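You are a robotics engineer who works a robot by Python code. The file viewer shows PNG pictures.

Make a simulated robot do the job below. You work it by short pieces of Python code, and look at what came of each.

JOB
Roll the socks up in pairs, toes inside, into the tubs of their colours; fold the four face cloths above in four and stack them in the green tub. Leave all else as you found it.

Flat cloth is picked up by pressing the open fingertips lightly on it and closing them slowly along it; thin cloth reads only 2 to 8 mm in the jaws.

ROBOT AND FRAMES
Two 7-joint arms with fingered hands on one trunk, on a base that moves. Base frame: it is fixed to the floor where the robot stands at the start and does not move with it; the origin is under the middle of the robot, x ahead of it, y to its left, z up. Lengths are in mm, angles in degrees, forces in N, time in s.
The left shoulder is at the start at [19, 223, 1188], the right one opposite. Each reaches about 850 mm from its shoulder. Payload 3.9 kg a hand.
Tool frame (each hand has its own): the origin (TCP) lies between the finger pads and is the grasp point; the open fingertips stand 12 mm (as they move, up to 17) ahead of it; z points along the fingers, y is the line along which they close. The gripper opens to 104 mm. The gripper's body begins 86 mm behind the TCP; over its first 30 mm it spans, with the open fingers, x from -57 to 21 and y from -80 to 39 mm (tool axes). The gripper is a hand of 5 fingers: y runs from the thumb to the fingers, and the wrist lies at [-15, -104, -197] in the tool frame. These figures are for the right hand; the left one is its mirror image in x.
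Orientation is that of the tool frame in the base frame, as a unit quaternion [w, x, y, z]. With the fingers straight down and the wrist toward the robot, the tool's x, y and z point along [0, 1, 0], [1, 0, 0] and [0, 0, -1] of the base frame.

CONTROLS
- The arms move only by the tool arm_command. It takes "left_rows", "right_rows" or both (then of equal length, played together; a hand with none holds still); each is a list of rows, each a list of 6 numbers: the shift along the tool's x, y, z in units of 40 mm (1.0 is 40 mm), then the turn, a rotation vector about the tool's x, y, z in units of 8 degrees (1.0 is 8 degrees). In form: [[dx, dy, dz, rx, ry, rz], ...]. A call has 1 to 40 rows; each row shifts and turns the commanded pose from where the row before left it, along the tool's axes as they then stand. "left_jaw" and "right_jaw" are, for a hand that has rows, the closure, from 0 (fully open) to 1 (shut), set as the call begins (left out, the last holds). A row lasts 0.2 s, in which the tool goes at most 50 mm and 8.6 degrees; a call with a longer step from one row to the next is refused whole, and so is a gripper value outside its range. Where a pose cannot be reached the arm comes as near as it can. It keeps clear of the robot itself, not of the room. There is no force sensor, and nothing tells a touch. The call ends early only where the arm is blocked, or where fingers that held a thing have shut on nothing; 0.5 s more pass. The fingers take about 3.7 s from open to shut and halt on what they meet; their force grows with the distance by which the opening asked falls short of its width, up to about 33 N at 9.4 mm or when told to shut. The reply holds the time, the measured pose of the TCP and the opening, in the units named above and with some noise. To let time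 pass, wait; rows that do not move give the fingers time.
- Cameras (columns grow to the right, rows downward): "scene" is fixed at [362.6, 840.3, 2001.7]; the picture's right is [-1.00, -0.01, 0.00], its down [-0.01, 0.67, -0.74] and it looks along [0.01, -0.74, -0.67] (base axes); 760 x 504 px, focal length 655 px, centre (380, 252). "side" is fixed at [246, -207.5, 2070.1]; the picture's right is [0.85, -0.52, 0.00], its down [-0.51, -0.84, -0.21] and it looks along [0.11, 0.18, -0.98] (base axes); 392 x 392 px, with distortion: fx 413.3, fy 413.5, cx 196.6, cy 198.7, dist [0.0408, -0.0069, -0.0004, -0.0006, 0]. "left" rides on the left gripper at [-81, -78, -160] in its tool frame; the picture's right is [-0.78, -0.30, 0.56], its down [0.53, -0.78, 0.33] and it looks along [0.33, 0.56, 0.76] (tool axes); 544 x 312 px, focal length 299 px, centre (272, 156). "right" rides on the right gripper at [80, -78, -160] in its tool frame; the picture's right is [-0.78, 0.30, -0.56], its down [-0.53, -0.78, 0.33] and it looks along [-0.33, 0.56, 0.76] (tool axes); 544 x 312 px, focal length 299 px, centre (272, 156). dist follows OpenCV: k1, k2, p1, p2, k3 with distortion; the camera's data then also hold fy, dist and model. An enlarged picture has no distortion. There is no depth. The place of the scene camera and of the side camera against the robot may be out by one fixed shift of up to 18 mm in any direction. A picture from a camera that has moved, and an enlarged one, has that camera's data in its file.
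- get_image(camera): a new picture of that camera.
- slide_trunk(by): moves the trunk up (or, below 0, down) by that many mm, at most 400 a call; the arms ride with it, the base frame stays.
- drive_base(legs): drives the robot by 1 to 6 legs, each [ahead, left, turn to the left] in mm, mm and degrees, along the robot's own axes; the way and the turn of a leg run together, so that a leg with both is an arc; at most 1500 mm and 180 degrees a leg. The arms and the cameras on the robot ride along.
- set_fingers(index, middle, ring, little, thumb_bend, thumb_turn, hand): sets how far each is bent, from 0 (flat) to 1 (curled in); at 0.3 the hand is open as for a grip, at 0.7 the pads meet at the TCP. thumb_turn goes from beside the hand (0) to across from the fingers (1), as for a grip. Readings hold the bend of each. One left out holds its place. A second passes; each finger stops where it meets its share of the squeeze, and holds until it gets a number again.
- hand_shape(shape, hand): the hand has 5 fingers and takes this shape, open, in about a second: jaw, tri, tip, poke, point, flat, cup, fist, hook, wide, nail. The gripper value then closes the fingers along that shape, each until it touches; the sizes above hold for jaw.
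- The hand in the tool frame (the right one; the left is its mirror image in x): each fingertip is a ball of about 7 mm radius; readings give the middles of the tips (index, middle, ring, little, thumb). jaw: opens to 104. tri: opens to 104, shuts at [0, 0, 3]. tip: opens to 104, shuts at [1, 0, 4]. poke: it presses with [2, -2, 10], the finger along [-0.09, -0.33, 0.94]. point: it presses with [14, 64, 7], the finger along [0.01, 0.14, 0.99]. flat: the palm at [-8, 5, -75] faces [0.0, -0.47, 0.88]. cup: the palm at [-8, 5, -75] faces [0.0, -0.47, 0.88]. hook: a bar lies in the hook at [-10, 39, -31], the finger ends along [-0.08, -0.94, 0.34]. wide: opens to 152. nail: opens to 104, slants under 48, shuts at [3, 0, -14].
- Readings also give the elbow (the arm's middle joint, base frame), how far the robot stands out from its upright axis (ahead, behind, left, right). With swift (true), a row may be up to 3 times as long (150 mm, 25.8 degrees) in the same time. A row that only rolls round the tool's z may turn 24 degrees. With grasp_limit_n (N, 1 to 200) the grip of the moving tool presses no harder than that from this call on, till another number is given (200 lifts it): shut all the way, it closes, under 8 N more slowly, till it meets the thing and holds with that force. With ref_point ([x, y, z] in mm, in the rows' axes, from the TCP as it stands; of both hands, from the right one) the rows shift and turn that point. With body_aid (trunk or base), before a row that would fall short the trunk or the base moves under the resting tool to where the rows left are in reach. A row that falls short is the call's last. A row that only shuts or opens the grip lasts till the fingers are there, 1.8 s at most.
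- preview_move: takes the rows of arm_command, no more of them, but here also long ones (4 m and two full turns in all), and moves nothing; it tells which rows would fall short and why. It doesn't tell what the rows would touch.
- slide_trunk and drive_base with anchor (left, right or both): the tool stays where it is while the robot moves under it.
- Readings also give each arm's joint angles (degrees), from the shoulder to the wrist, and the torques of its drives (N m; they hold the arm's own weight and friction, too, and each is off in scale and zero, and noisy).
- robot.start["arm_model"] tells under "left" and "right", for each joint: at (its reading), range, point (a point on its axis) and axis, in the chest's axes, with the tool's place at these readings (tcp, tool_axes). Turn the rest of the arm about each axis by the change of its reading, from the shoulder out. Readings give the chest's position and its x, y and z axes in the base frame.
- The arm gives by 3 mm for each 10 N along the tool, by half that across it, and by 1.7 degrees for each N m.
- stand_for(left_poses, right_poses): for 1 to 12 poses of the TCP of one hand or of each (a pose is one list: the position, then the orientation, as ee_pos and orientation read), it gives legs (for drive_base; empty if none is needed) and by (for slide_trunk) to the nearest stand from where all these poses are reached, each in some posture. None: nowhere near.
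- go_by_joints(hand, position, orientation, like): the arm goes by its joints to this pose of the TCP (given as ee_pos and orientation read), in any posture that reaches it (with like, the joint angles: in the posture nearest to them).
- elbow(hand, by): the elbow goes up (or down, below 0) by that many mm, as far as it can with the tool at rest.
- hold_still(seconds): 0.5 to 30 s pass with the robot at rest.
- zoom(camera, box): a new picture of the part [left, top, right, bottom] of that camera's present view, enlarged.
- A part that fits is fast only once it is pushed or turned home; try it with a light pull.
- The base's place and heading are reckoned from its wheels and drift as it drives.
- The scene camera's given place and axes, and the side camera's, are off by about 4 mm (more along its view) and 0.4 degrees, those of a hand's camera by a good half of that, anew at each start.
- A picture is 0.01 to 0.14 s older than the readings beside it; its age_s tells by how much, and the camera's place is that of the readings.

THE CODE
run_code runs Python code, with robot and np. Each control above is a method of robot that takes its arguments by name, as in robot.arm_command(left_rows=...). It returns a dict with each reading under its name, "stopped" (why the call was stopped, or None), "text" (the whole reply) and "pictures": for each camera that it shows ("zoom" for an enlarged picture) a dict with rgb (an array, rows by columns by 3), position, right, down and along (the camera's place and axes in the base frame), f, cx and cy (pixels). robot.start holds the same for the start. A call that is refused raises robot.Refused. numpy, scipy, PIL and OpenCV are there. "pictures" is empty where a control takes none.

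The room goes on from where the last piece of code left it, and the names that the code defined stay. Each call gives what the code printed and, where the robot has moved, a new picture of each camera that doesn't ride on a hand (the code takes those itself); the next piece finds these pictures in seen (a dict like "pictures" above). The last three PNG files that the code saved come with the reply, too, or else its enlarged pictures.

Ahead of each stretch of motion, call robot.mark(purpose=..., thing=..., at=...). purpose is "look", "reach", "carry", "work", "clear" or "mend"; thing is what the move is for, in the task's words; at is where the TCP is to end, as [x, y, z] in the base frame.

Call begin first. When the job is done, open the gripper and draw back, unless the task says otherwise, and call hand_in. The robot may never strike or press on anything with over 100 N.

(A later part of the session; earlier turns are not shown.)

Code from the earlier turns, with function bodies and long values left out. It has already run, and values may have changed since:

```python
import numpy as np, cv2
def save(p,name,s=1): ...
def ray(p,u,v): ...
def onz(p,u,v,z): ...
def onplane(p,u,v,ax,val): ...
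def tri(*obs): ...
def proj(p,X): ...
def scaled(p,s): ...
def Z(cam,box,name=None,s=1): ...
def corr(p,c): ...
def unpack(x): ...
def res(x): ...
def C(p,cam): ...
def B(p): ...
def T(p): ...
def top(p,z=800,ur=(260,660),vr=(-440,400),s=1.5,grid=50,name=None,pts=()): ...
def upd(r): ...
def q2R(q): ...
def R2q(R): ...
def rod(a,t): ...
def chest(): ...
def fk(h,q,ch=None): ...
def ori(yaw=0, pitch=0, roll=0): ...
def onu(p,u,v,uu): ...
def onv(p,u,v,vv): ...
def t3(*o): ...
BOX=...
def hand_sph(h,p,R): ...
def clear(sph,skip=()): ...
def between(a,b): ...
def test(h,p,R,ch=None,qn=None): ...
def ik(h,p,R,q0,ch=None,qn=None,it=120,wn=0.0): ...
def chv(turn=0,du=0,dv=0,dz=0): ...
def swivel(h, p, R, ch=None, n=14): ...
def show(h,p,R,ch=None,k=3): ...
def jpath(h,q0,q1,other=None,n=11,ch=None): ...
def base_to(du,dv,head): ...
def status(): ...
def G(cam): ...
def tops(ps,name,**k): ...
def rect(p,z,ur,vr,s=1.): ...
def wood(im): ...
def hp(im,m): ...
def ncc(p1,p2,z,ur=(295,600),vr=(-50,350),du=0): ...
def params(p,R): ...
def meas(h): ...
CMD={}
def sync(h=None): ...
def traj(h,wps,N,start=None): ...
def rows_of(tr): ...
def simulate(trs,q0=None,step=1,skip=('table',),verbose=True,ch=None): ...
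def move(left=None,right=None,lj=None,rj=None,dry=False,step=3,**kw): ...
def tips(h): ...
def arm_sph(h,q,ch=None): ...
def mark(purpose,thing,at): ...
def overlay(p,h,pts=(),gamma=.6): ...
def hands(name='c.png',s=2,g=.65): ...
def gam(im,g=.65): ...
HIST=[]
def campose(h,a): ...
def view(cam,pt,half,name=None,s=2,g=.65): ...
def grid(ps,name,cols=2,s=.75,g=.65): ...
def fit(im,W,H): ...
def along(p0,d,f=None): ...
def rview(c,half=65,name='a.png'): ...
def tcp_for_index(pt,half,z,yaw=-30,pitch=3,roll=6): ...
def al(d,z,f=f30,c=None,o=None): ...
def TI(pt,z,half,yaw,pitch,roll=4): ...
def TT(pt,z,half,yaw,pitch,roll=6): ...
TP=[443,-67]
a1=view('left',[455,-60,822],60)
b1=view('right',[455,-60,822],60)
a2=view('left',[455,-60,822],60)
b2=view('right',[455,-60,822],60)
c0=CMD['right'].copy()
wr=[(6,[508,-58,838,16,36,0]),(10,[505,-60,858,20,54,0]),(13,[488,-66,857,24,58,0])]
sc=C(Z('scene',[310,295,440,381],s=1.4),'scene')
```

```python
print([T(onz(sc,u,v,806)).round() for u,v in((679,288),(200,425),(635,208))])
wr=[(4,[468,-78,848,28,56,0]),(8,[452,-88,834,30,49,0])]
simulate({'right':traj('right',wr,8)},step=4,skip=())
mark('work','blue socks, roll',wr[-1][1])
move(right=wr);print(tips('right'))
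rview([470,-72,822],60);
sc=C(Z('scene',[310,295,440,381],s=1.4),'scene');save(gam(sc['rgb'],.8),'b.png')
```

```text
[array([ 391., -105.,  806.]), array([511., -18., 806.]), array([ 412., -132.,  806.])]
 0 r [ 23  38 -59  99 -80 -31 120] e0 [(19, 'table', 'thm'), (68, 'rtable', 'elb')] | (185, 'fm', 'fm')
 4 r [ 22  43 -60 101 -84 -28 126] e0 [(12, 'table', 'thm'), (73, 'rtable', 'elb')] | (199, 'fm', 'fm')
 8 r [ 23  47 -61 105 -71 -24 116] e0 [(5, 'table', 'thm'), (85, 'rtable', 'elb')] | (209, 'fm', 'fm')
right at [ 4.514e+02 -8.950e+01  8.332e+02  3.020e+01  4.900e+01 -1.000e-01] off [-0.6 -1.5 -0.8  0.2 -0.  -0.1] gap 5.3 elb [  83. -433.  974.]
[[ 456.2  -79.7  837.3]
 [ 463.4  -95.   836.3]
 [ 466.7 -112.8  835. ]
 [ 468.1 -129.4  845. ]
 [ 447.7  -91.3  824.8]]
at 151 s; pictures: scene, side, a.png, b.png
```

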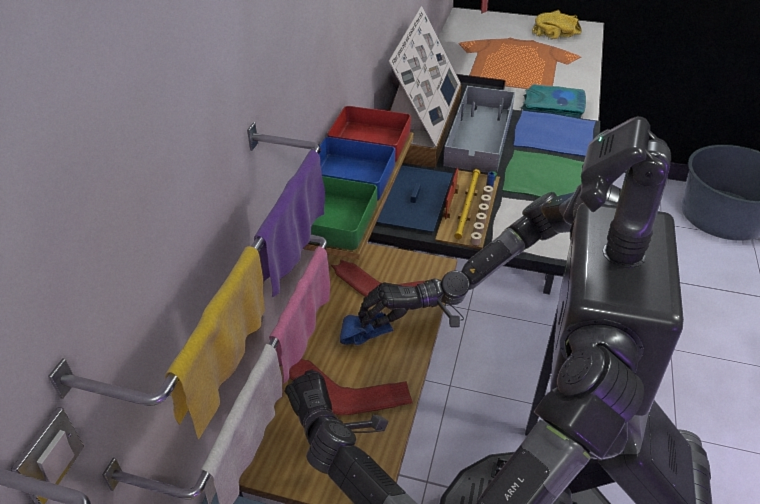

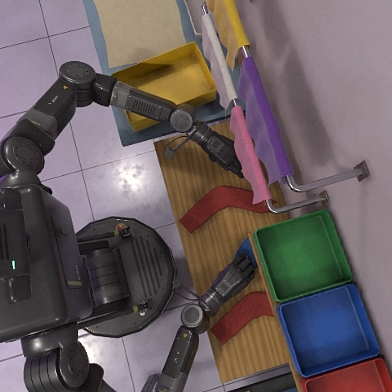

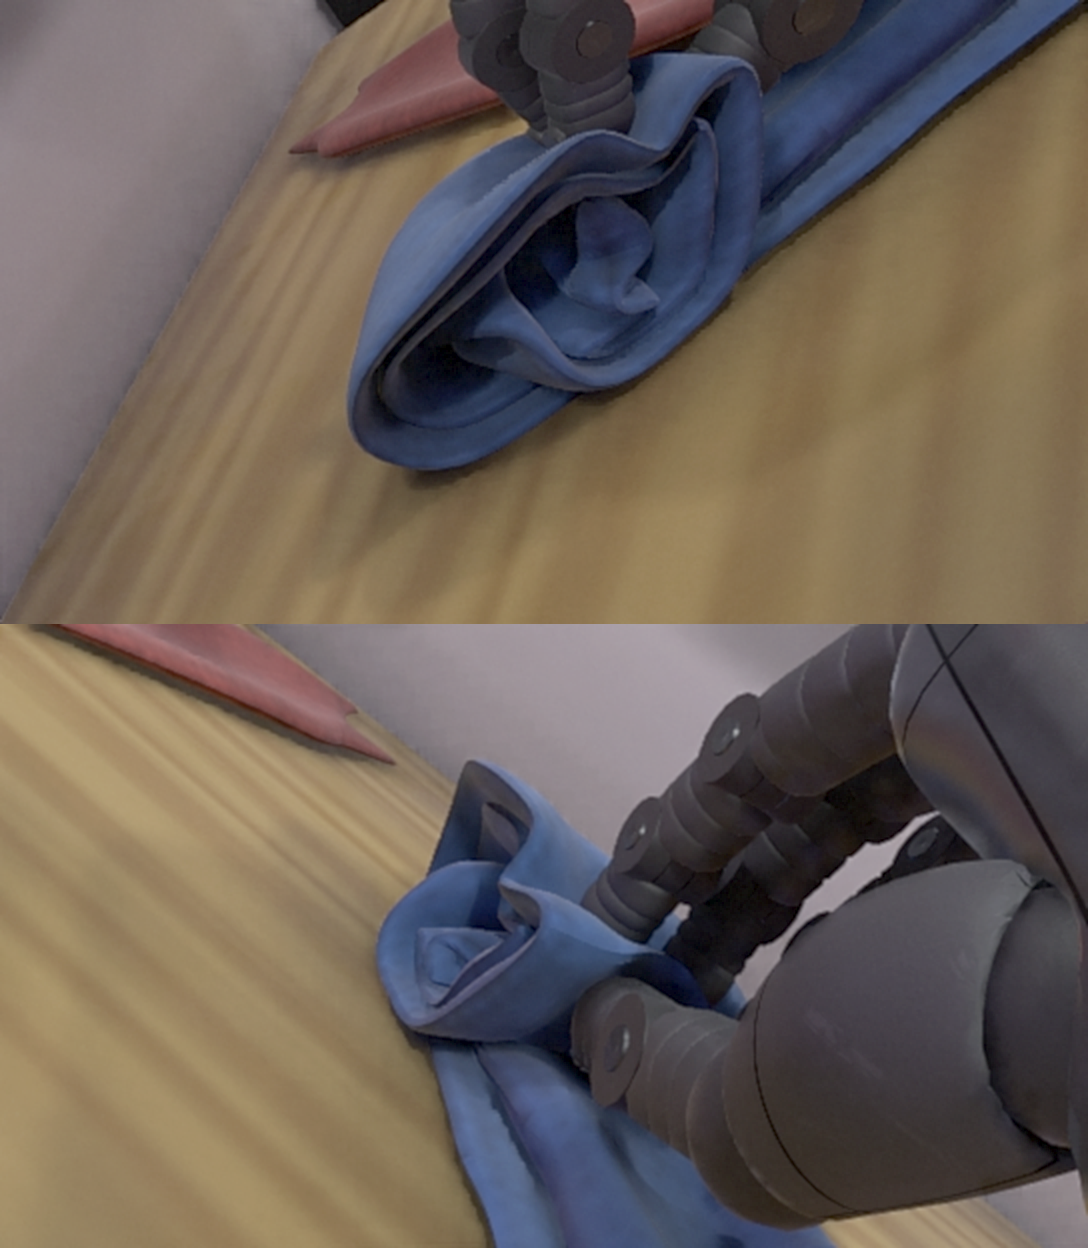

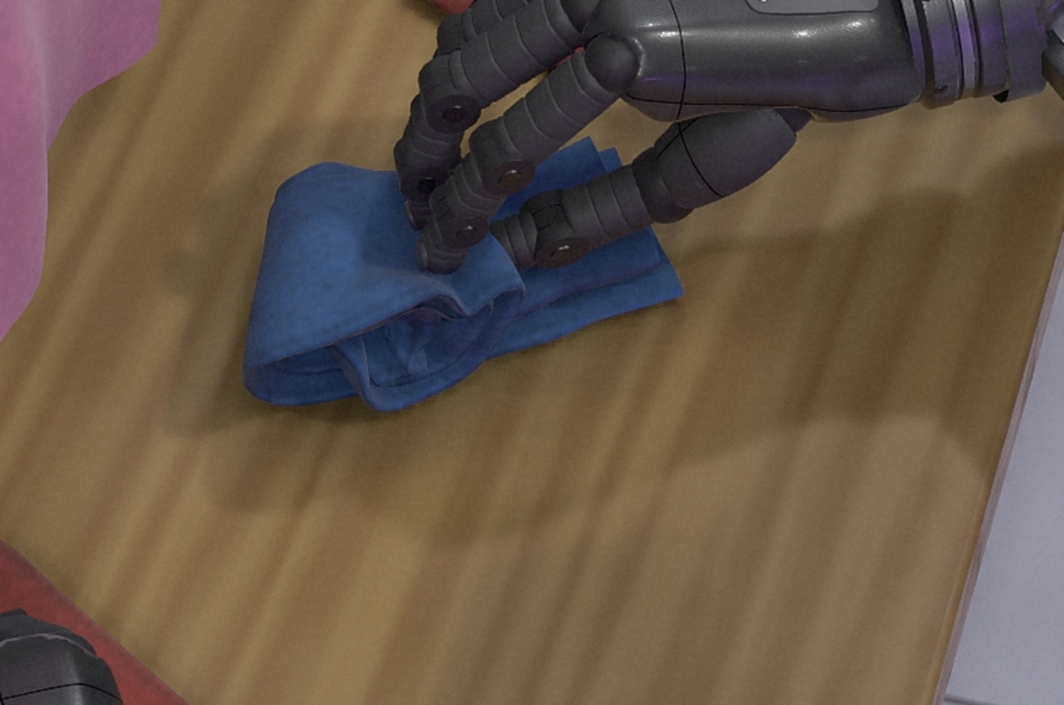

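```python
wr=[(3,[464,-91,839,32,50,0]),(6,[470,-91,835,33,48,0])]
mark('work','blue socks, roll',wr[-1][1])
move(right=wr);print(tips('right'))
a1=view('left',[475,-75,822],60)
I=tips('right')[0];Ic=[I[0]+3.3,I[1]-5]
wr=[(3,TI(Ic,843,11,33,32,0)),(6,TI(Ic,842,19,33,12,0)),(10,TI([Ic[0]+8,Ic[1]+5],870,26,33,6,0))]
simulate({'right':traj('right',wr,10)},step=5)
mark('clear','blue socks, roll',wr[-1][1])
move(right=wr,rj=0.58,grasp_limit_n=10);print(tips('right'))
a2=view('left',[475,-75,822],60);b2=view('right',[470,-85,822],70)
sc=C(Z('scene',[310,295,440,381],s=1.4),'scene');grid([a1,a2,b2,sc],'a.png')
tops([b2,sc],'b.png',z=818,ur=(360,540),vr=(-180,0),s=3.6,grid=20)
```

```text
right at [ 4.692e+02 -9.250e+01  8.337e+02  3.340e+01  4.790e+01 -4.000e-01] off [-0.8 -1.5 -1.3  0.4 -0.1 -0.4] gap 5.3 elb [  93. -432.  977.]
[[ 473.5  -82.5  837.6]
 [ 481.5  -97.3  836.7]
 [ 485.7 -115.   835.5]
 [ 488.1 -131.3  845.7]
 [ 465.5  -94.6  825.4]]
 0 r [ 26  47 -60 101 -74 -18 122] e0 [(90, 'rtable', 'elb'), (129, 'wall', 'lit')] | (208, 'fm', 'fm')
 5 r [  76   50 -106  109   13  -31   73] e0 [(88, 'shelf', 'wrist'), (104, 'tubs', 'wrist')] | (198, 'fm', 'fm')
10 r [  94   44 -118  108   41  -34   62] e0 [(37, 'shelf', 'flange'), (49, 'tubs', 'wrist')] | (190, 'fm', 'fm')
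right at [ 4.626e+02 -9.760e+01  8.701e+02  3.310e+01  6.000e+00  1.000e-01] off [-0.1 -0.8 -0.9  0.1  0.   0.1] gap 41.8 elb [ 236. -419. 1188.]
[[ 481.9  -76.5  867.4]
 [ 492.9  -92.3  869.2]
 [ 501.3 -105.8  873.3]
 [ 511.  -116.6  885. ]
 [ 437.5 -113.5  863.7]]
at 155 s; pictures: scene, side, a.png, b.png
```

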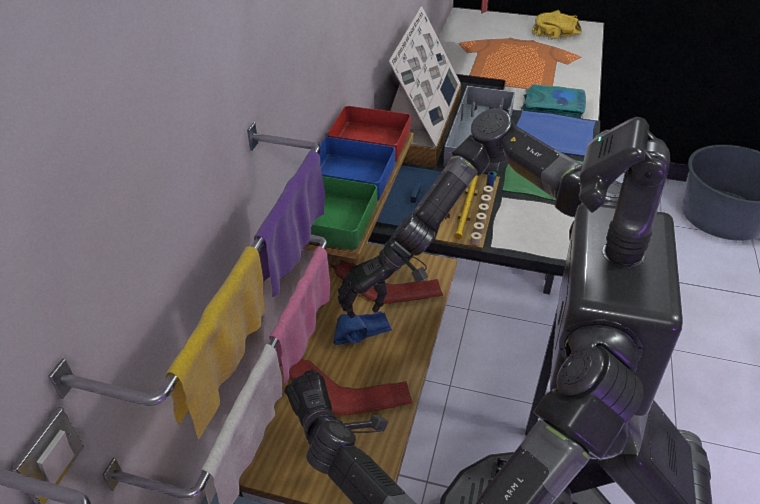

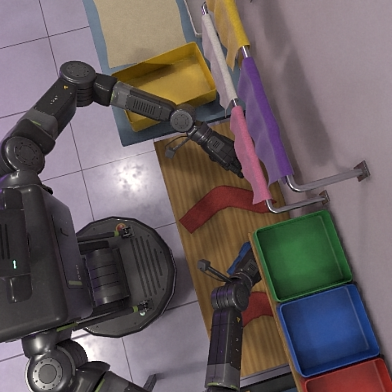

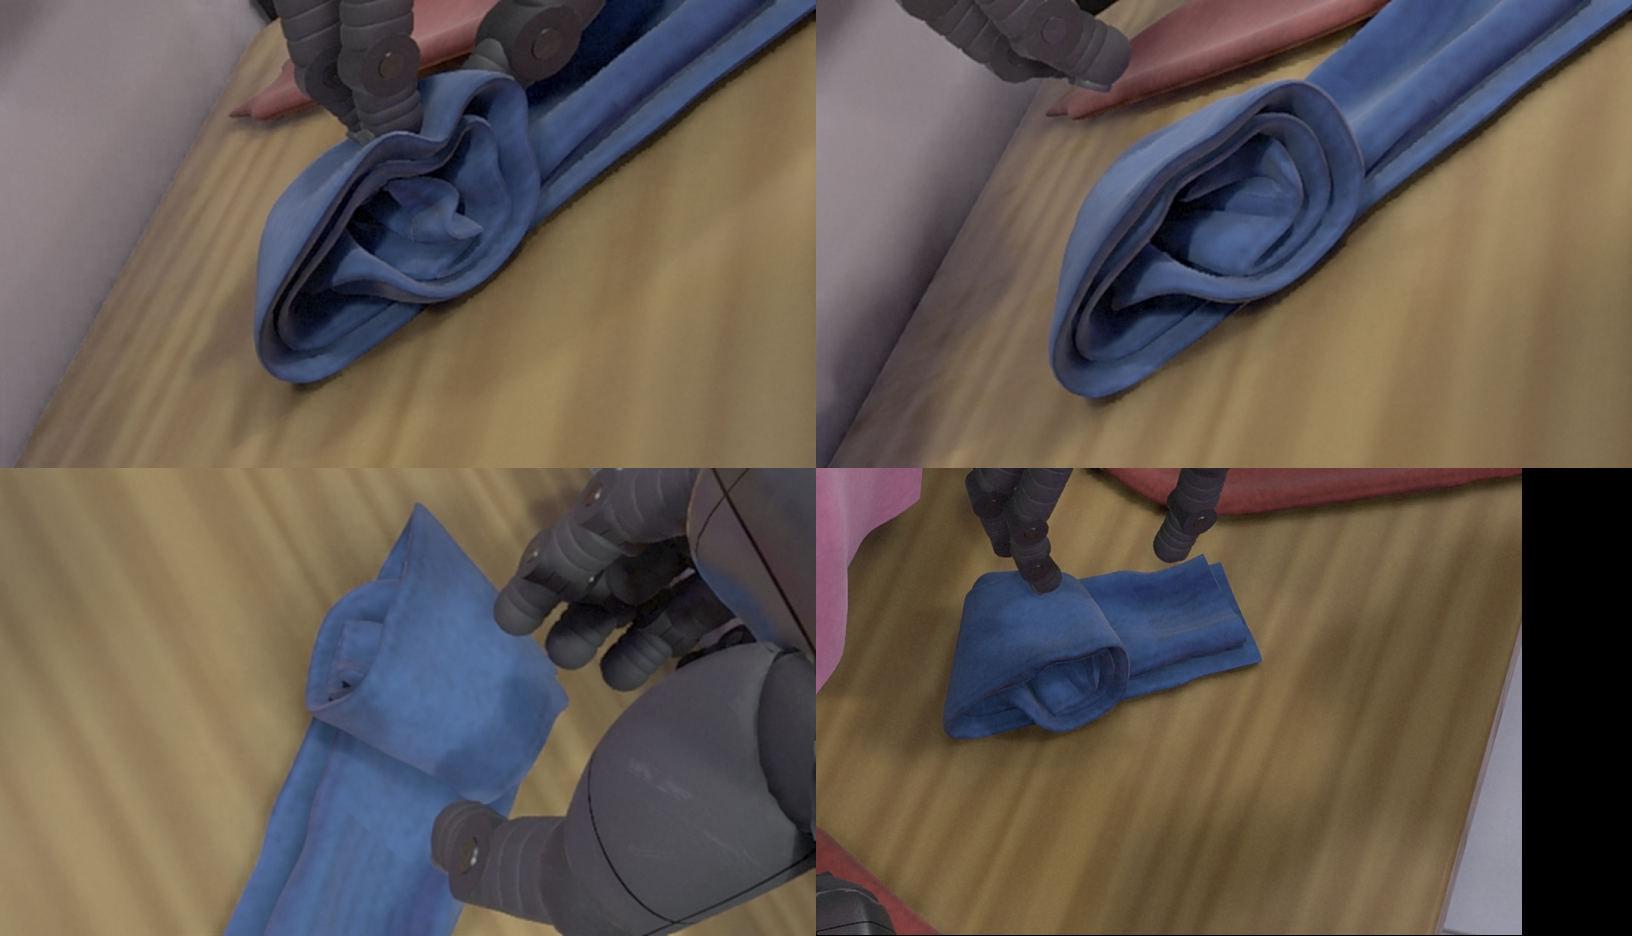

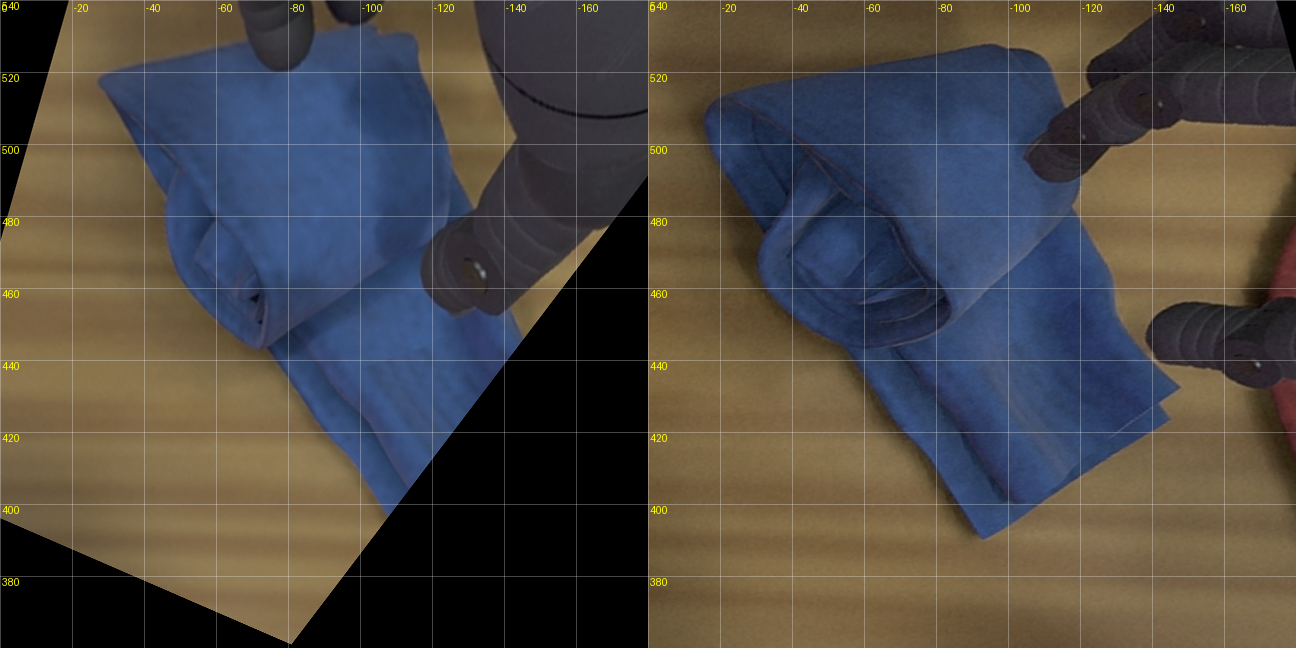

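```python
mark('reach','blue socks, roll',CMD['right'])
upd(robot.elbow(hand='right',by=-200));status();print(meas('right')-CMD['right'])
TP=[491,-82]
wr=[(5,TT(TP,853,24,22,13,0)),(7,TT(TP,838,24,21,6,0)),(11,TT(TP,818,24,20,-3,0))]
move(right=wr,dry=True,step=2);
```

```text
left tcp [499.8 165.8 872.1] gap 45.4 q [ 41  50 -56  93 111 -22 -60] elb [ 134.  485. 1025.] [(42, 'lowcloth', 'heel'), (51, 'tray', 'fore'), (61, 'table', 'thm')]
right tcp [462.5 -97.6 869.7] gap 41.8 q [ 42  39 -49 108  42 -63  19] elb [ 166. -399.  995.] [(37, 'shelf', 'flange'), (49, 'tubs', 'wrist'), (58, 'bracket', 'heel')]
t 157.2 base [-34.6  18.2] -14.9 chest z 1189.3 stopped None
[-0.33682101 -0.83778735 -1.26199097  0.29348814 -0.0580229   0.20839073]
max step 16.1 4.2
 0 r [ 41  39 -49 108  42 -63  20] e0 [(37, 'shelf', 'flange'), (49, 'tubs', 'wrist')] | (190, 'fm', 'fm')
 2 r [ 41  37 -49 106  37 -62  23] e0 [(35, 'shelf', 'wrist'), (48, 'tubs', 'wrist')] | (185, 'fm', 'fm')
 4 r [ 40  32 -48 103  27 -60  29] e0 [(33, 'shelf', 'wrist'), (48, 'tubs', 'wrist')] | (180, 'fm', 'kn')
 6 r [ 41  30 -49 100  26 -62  30] e0 [(28, 'shelf', 'wrist'), (46, 'tubs', 'wrist')] | (177, 'fm', 'kn')
 8 r [ 44  27 -50  94  30 -67  28] e0 [(15, 'shelf', 'wrist'), (31, 'bracket', 'wrist')] | (175, 'fm', 'kn')
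10 r [ 46  25 -51  89  33 -69  27] e0 [(10, 'shelf', 'wrist'), (19, 'bracket', 'wrist')] | (169, 'fm', 'cam')
11 r [ 46  24 -51  88  33 -70  27] e0 [(10, 'shelf', 'wrist'), (17, 'bracket', 'wrist')] | (166, 'fm', 'cam')
every row is in reach
right fingertips at the last pose, as now bent (base frame): [[503.0, -199.0, 813.0], [504.0, -217.0, 813.0], [507.0, -233.0, 817.0], [511.0, -246.0, 829.0], [446.0, -210.0, 817.0]]
at 157 s; pictures: scene, side
```

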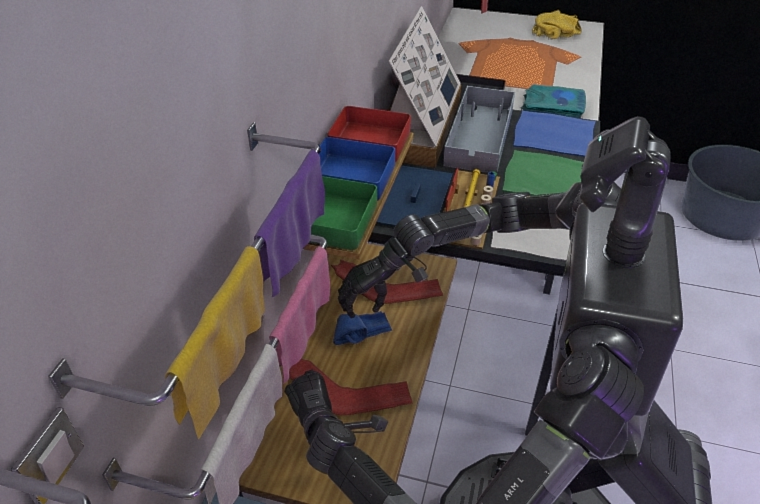

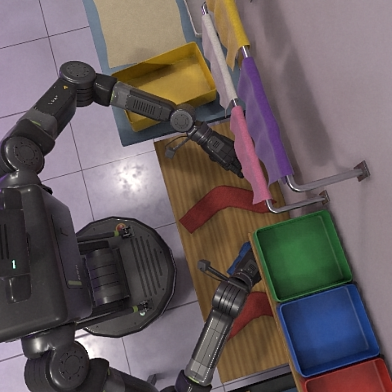

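```python
wr=[(5,TT(TP,854,24,22,14,0)),(7,TT(TP,838,24,21,8,0)),(11,TT(TP,818,24,20,-2,0))]
mark('reach','blue socks, roll',wr[-1][1])
move(right=wr,rj=0.66);print(tips('right'))
a1=view('left',[495,-70,822],60);b1=view('right',[495,-75,822],60)
wr=[(2,TT(TP,818,20,20,0,0)),(6,TT(TP,818,14,22,18,0)),(8,TT(TP,818,13,22,24,0))]
mark('work','blue socks, roll',wr[-1][1])
move(right=wr,rj=0.87);print(tips('right'))
a2=view('left',[495,-70,822],60);b2=view('right',[495,-75,822],60);grid([a1,b1,a2,b2],'a.png')
```

```text
right at [513.9 -73.7 822.8  20.2  -2.    0. ] off [ 0.2  0.   2.4  0.2 -0.   0. ] gap 34.6 elb [ 207. -325.  977.]
[[ 536.   -59.2  818.3]
 [ 541.   -75.5  817.8]
 [ 547.4  -91.7  821.8]
 [ 554.6 -103.   833.6]
 [ 490.7  -83.   820.9]]
right at [ 5.007e+02 -7.880e+01  8.264e+02  2.210e+01  2.370e+01 -3.000e-01] off [-0.1 -0.7  0.2  0.1 -0.3 -0.3] gap 10.6 elb [ 124. -365.  938.]
[[ 509.2  -68.1  826.8]
 [ 515.7  -84.4  827.2]
 [ 516.1 -102.9  828.6]
 [ 518.4 -117.2  840.1]
 [ 492.9  -81.   821.7]]
at 162 s; pictures: scene, side, a.png
```

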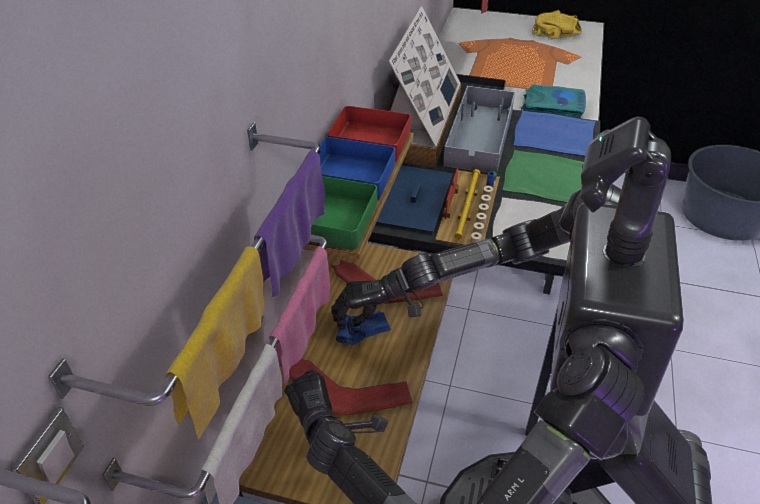

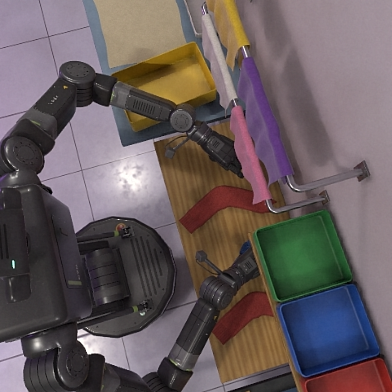

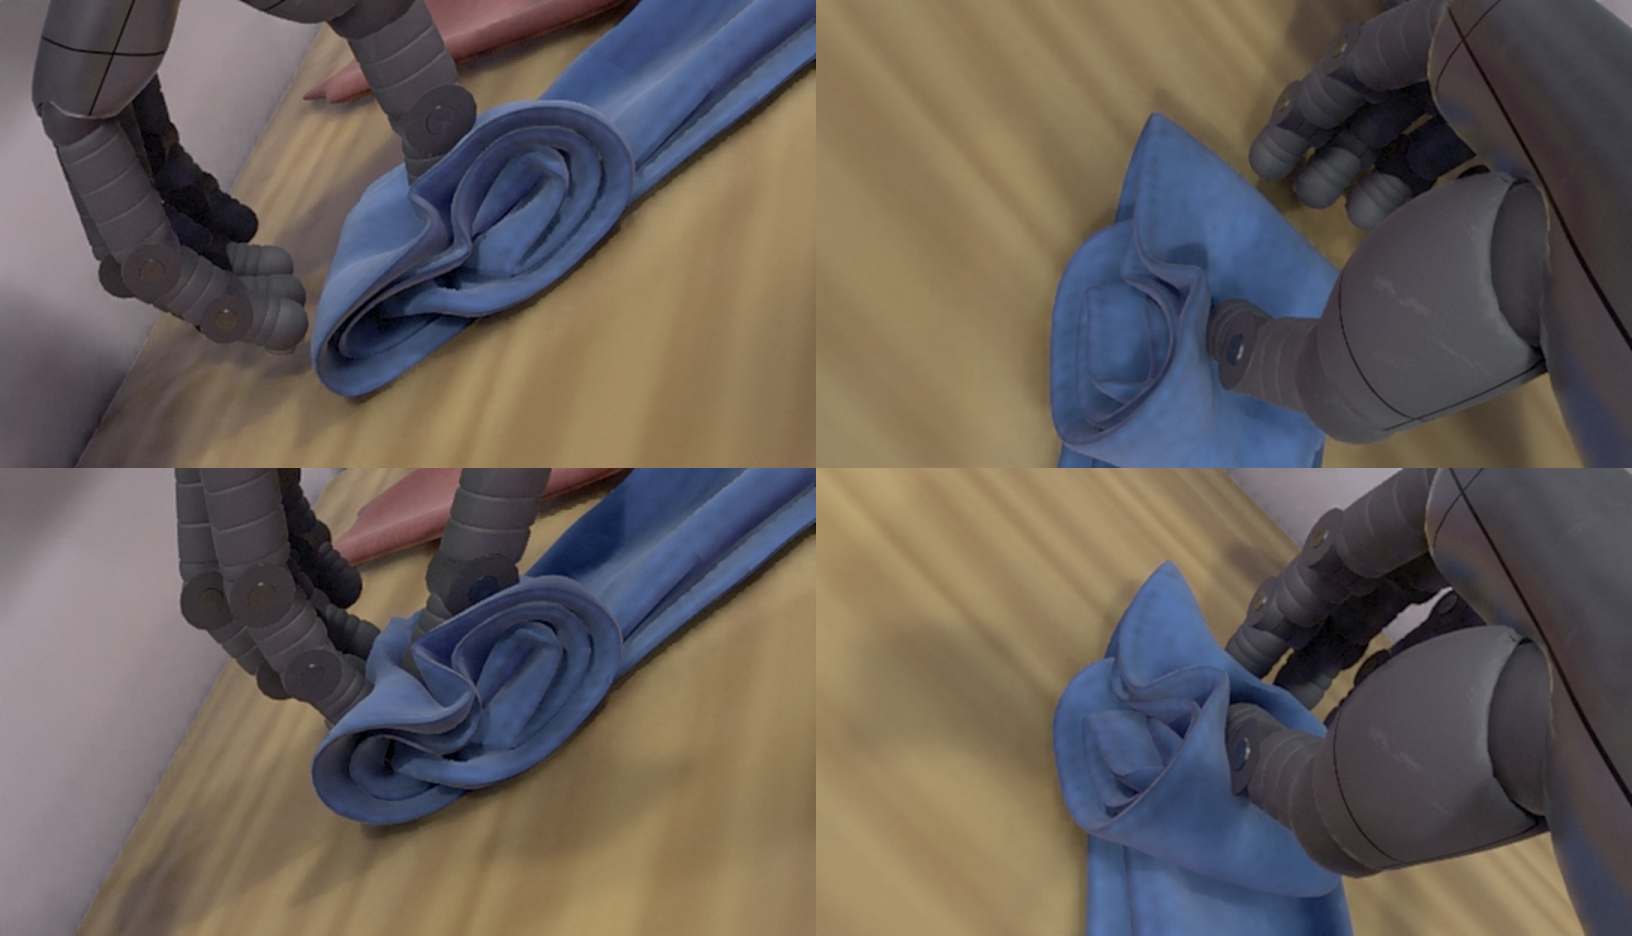

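```python
c0=CMD['right'].copy()
move(right=[(3,list(c0))],rj=1,grasp_limit_n=5)
wr=[(5,[495,-82,852,24,42,0]),(10,[474,-96,864,26,54,0])]
simulate({'right':traj('right',wr,10)},step=5,skip=())
mark('work','blue socks, roll',wr[-1][1])
move(right=wr);print(tips('right'))
a1=view('left',[470,-85,830],65);b1=view('right',[465,-95,830],70)
sc=C(Z('scene',[310,290,440,376],s=1.4),'scene');sd=C(Z('side',[200,220,290,310],s=1.5),'side');grid([a1,b1,sc,sd],'a.png')
```

```text
right at [ 5.006e+02 -7.890e+01  8.265e+02  2.210e+01  2.370e+01 -3.000e-01] off [-0.2 -0.9  0.3  0.1 -0.3 -0.3] gap 6.7 elb [ 124. -365.  938.]
 0 r [ 27  32 -45 103  10 -43  35] e0 [(26, 'table', 'thm'), (78, 'rtable', 'elb')] | (190, 'fm', 'kn')
 5 r [ 14  31 -35 105  -7 -22  40] e0 [(31, 'table', 'thm'), (61, 'rtable', 'elb')] | (194, 'fm', 'fm')
10 r [  3  27 -24 105 -15  -4  40] e0 [(30, 'table', 'thm'), (63, 'rtable', 'elb')] | (214, 'fm', 'fm')
right at [ 4.739e+02 -9.640e+01  8.625e+02  2.610e+01  5.380e+01  1.000e-01] off [-0.1 -0.4 -1.5  0.1 -0.2  0.1] gap 6.7 elb [  11. -345.  893.]
[[ 479.   -88.   866.8]
 [ 486.  -102.   867.1]
 [ 488.7 -120.1  865. ]
 [ 487.4 -137.   875.2]
 [ 470.4  -97.5  854.1]]
at 166 s; pictures: scene, side, a.png
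```

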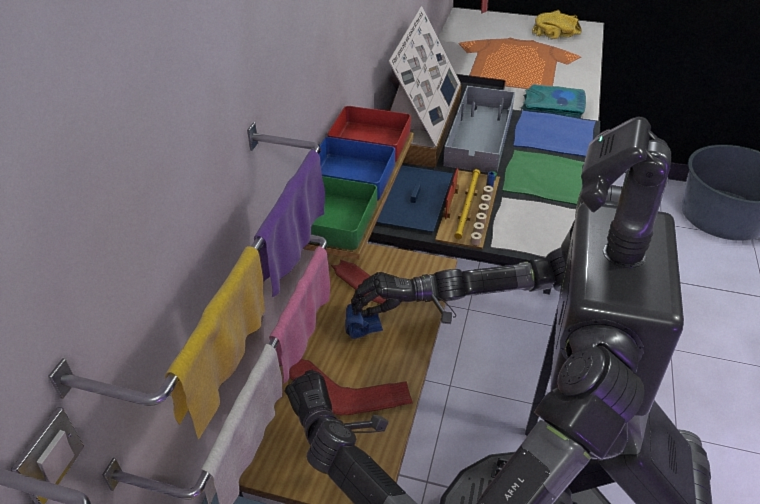

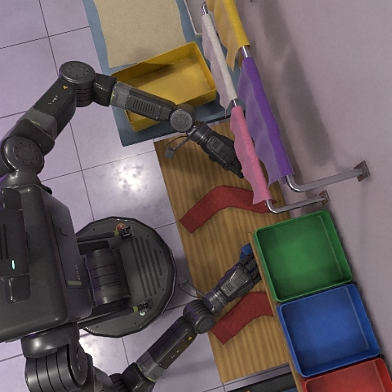

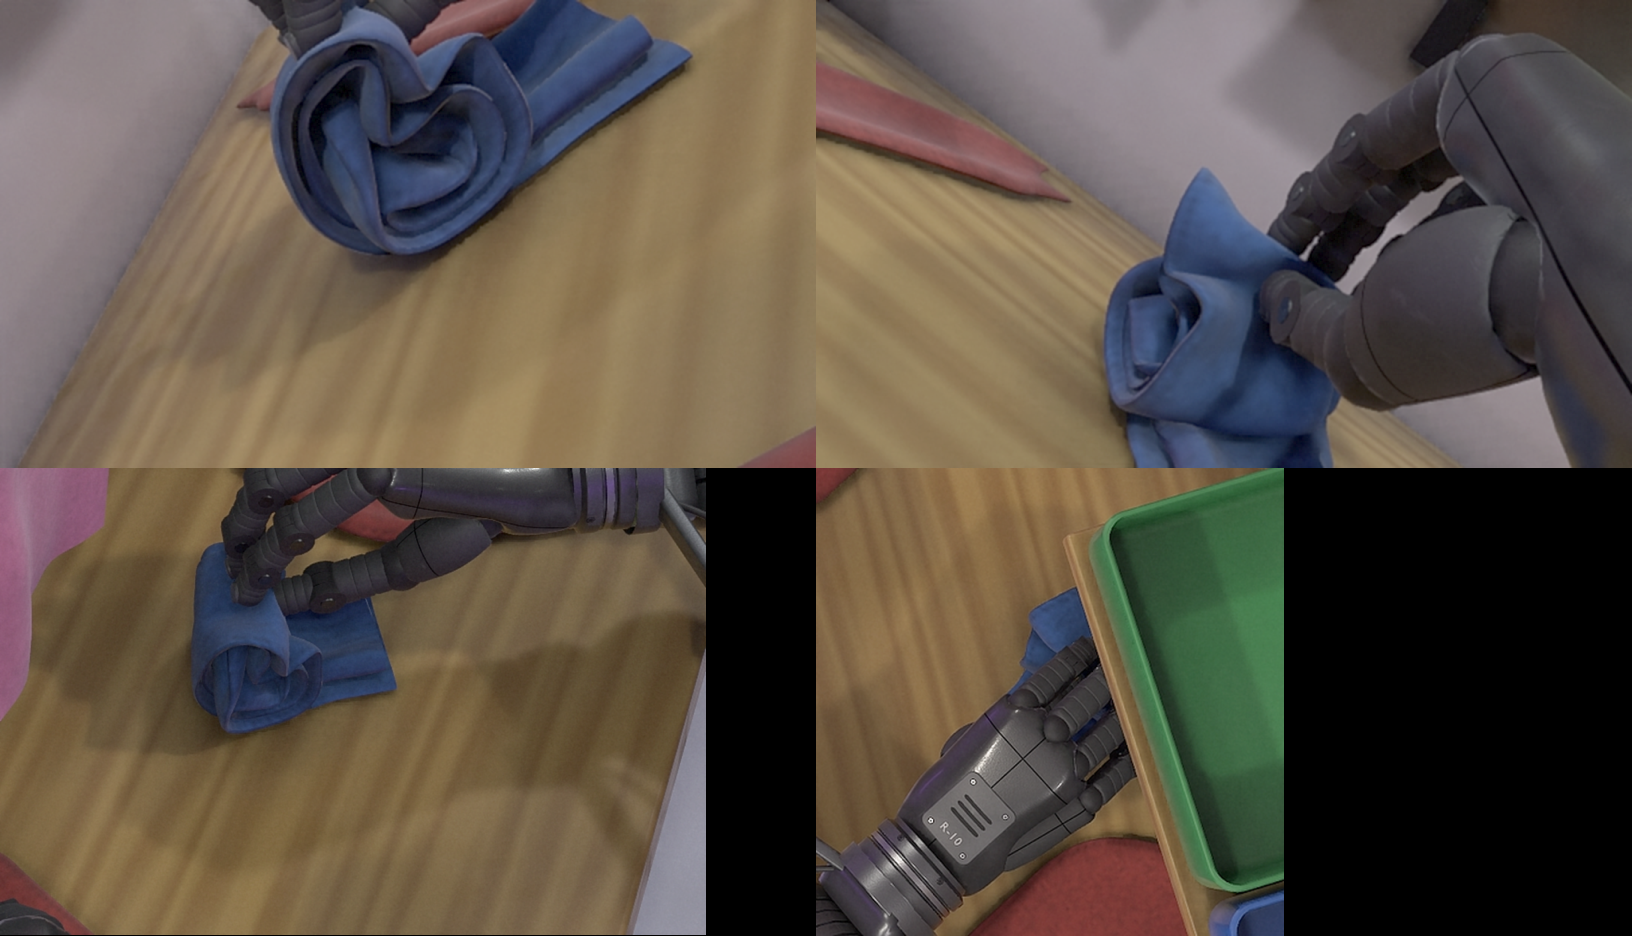

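```python
status()
print(CMD)
print(BOX)
```

```text
left tcp [499.3 165.7 872.4] gap 45.4 q [ 41  50 -56  93 111 -22 -60] elb [ 134.  484. 1025.] [(43, 'lowcloth', 'heel'), (51, 'tray', 'fore'), (61, 'table', 'thm')]
right tcp [473.9 -96.4 862.5] gap 6.7 q [  3  27 -24 105 -14  -4  39] elb [  11. -345.  893.] [(30, 'table', 'thm'), (63, 'rtable', 'elb'), (129, 'lowcloth', 'fm')]
t 165.9 base [-34.6  18.2] -14.9 chest z 1189.3 stopped None
{'left': array([500., 165., 872., -58.,  33.,   6.]), 'right': array([474., -96., 864.,  26.,  54.,   0.])}
{'wall': ([631, -2000, 0], [900, 2000, 3000]), 'table': ([289, -407, 760], [637, 355, 799.0]), 'shelf': ([447, -540, 1074], [637, -43, 1096]), 'tubs': ([452, -530, 1094], [630, -48, 1157]), 'lowcloth': ([492, 10, 1018], [525, 515, 1152]), 'lowrail': ([500, -24, 1132], [637, -4, 1150]), 'upcloth': ([490, 10, 1234], [525, 517, 1375]), 'uprail': ([500, -24, 1354], [637, -4, 1372]), 'ltable': ([190, 376, 790], [637, 1200, 835]), 'rtable': ([0, -1100, 760], [637, -446, 830]), 'tray': ([228, 392, 830], [520, 600, 903]), 'bracket': ([470, -102, 1066], [637, -78, 1076])}
at 166 s; pictures: none, as the robot has not moved
```

```python
a1,b1=rview([460,-105,825],80)
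s=C(G('scene'),'scene'); 
q=view('scene',[460,-105,825],110,name='b.png',s=1,g=.8)
print(tips('right'))
sd=C(G('side'),'side')
save(np.hstack([fit(s['rgb'],1000,663),fit(sd['rgb'],663,663)]),'c.png')
```

```text
[[ 479.   -88.   866.8]
 [ 486.  -102.   867.1]
 [ 488.7 -120.1  865. ]
 [ 487.4 -137.   875.2]
 [ 470.4  -97.5  854.1]]
at 166 s; pictures: a.png, b.png, c.png
```

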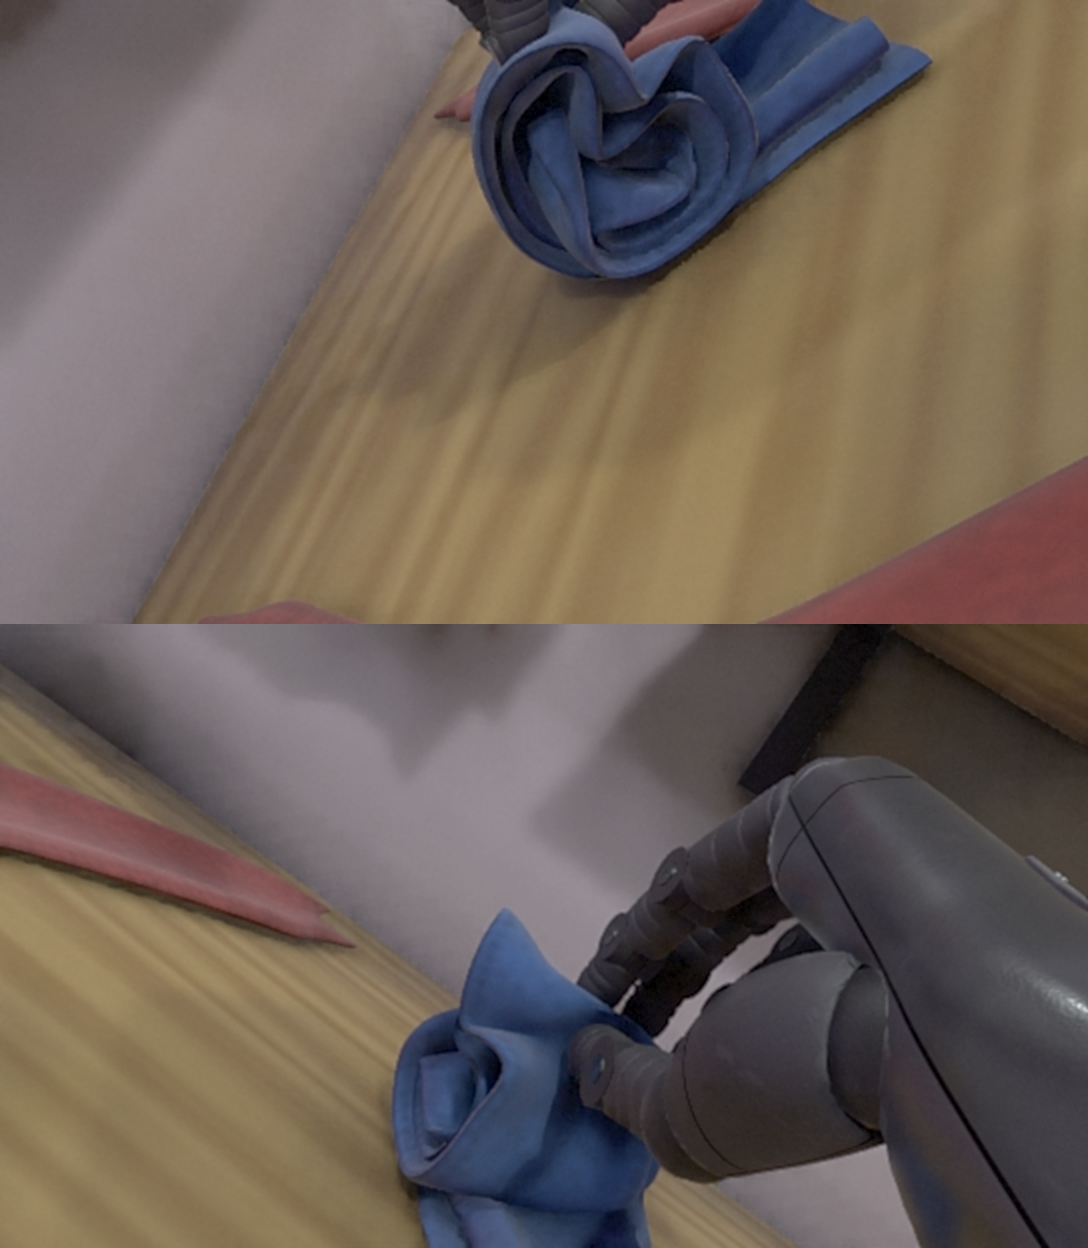

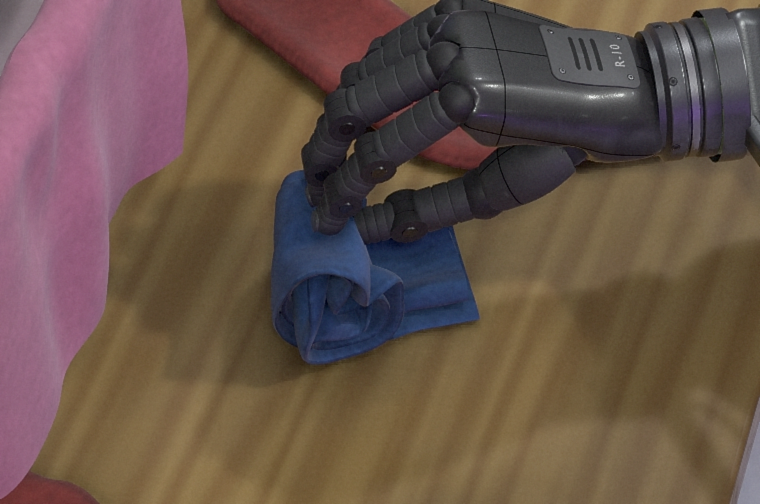

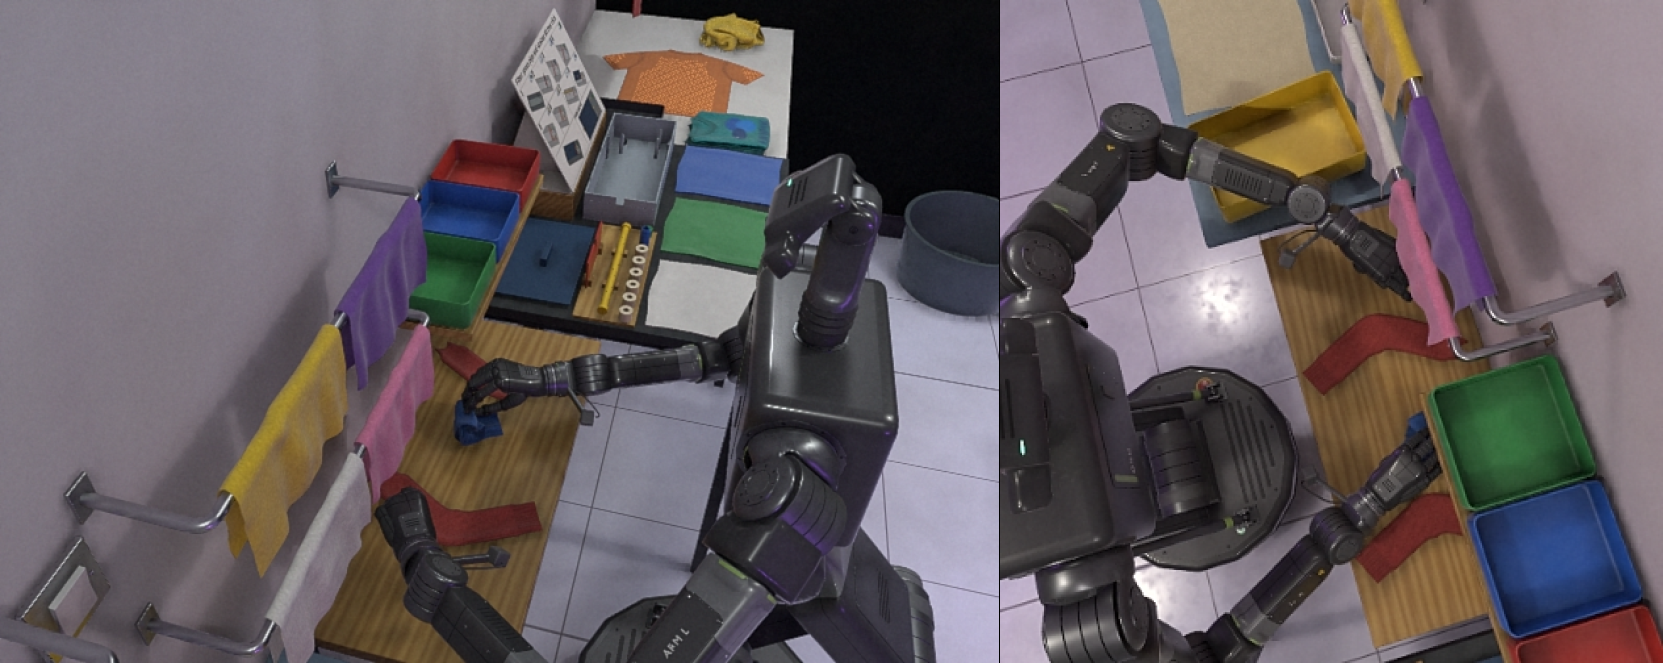

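```python
d=np.array([-0.87,-0.5])
p0=CMD['right'][:2]
W=[(4,[*(p0+d*24),859,27,53,0]),(9,[*(p0+d*48),843,28,50,0])]
move(right=W,dry=True)
mark('work','blue socks',W[-1][1])
move(right=W)
a1,b1=rview([440,-115,825],80)
q=view('scene',[440,-115,825],110,name='b.png',s=1,g=.8)
```

```text
max step 8.1 0.8
 0 r [  3  27 -24 105 -14  -4  39] e0 [(63, 'rtable', 'elb'), (129, 'lowcloth', 'fm')] | (214, 'fm', 'fm')
 3 r [  0  29 -23 107 -14  -3  39] e0 [(56, 'rtable', 'elb'), (135, 'bracket', 'fm')] | (225, 'fm', 'fm')
 6 r [ -2  32 -23 109 -13  -3  40] e0 [(52, 'rtable', 'elb'), (146, 'bracket', 'fm')] | (237, 'fm', 'fm')
 9 r [ -4  34 -23 109 -12  -3  41] e0 [(51, 'rtable', 'elb'), (155, 'shelf', 'lit')] | (245, 'fm', 'fm')
every row is in reach
right fingertips at the last pose, as now bent (base frame): [[391.0, -223.0, 845.0], [396.0, -239.0, 846.0], [393.0, -257.0, 844.0], [389.0, -273.0, 854.0], [380.0, -230.0, 834.0]]
right at [ 4.315e+02 -1.205e+02  8.420e+02  2.830e+01  5.010e+01 -4.000e-01] off [-0.7 -0.5 -1.   0.3  0.1 -0.4] gap 6.5 elb [ -21. -379.  911.]
at 168 s; pictures: scene, side, a.png, b.png
```

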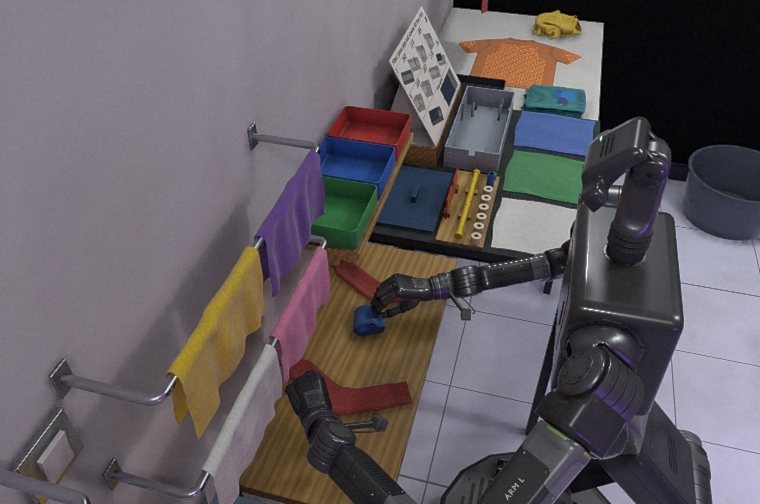

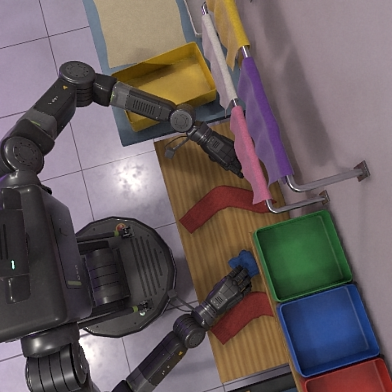

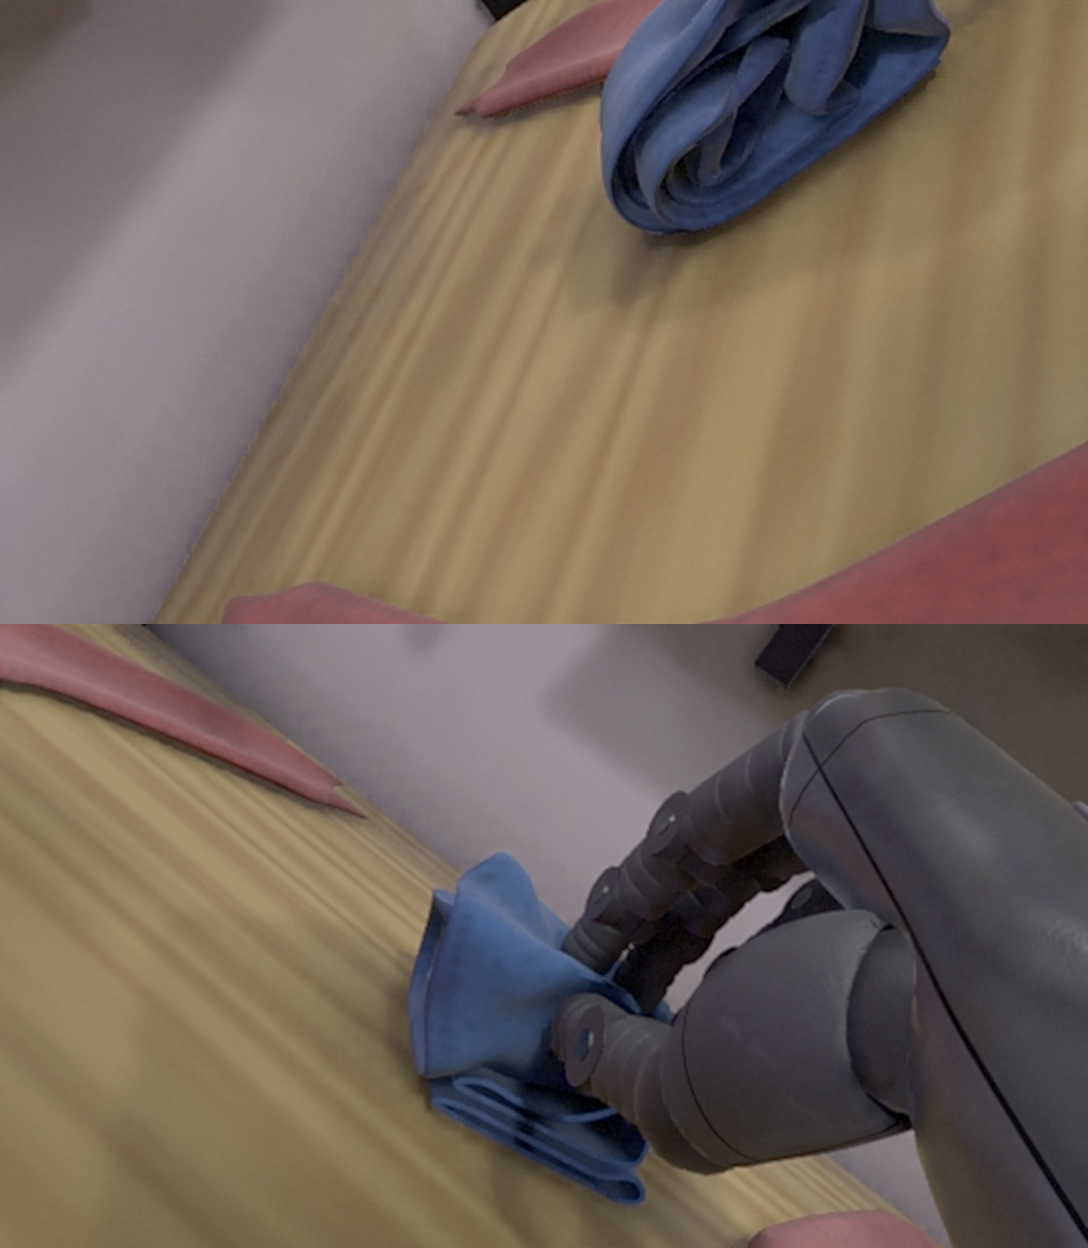

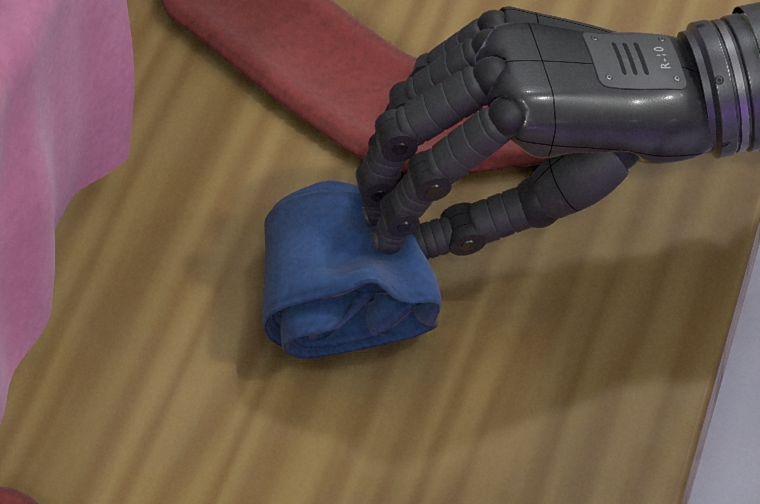

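```python
L=C(G('left'),'left');R_=C(G('right'),'right')
sq=view('scene',[445,-110,820],90,s=1)
sd=view('side',[445,-110,820],110,s=1)
tops([L,sq,sd,R_],'a.png',z=806,ur=(370,530),vr=(-190,-30),s=2.6,grid=20)
tops([L,sq,sd,R_],'b.png',z=825,ur=(370,530),vr=(-190,-30),s=2.6,grid=20)
save(gam(scaled(L,2)['rgb'],.65),'c.png')
print(tips('right'))
```

```text
[[ 436.5 -111.8  845.7]
 [ 443.6 -126.7  844.8]
 [ 447.2 -143.6  844.5]
 [ 447.  -160.2  855.3]
 [ 427.5 -122.1  833.8]]
at 168 s; pictures: a.png, b.png, c.png
```

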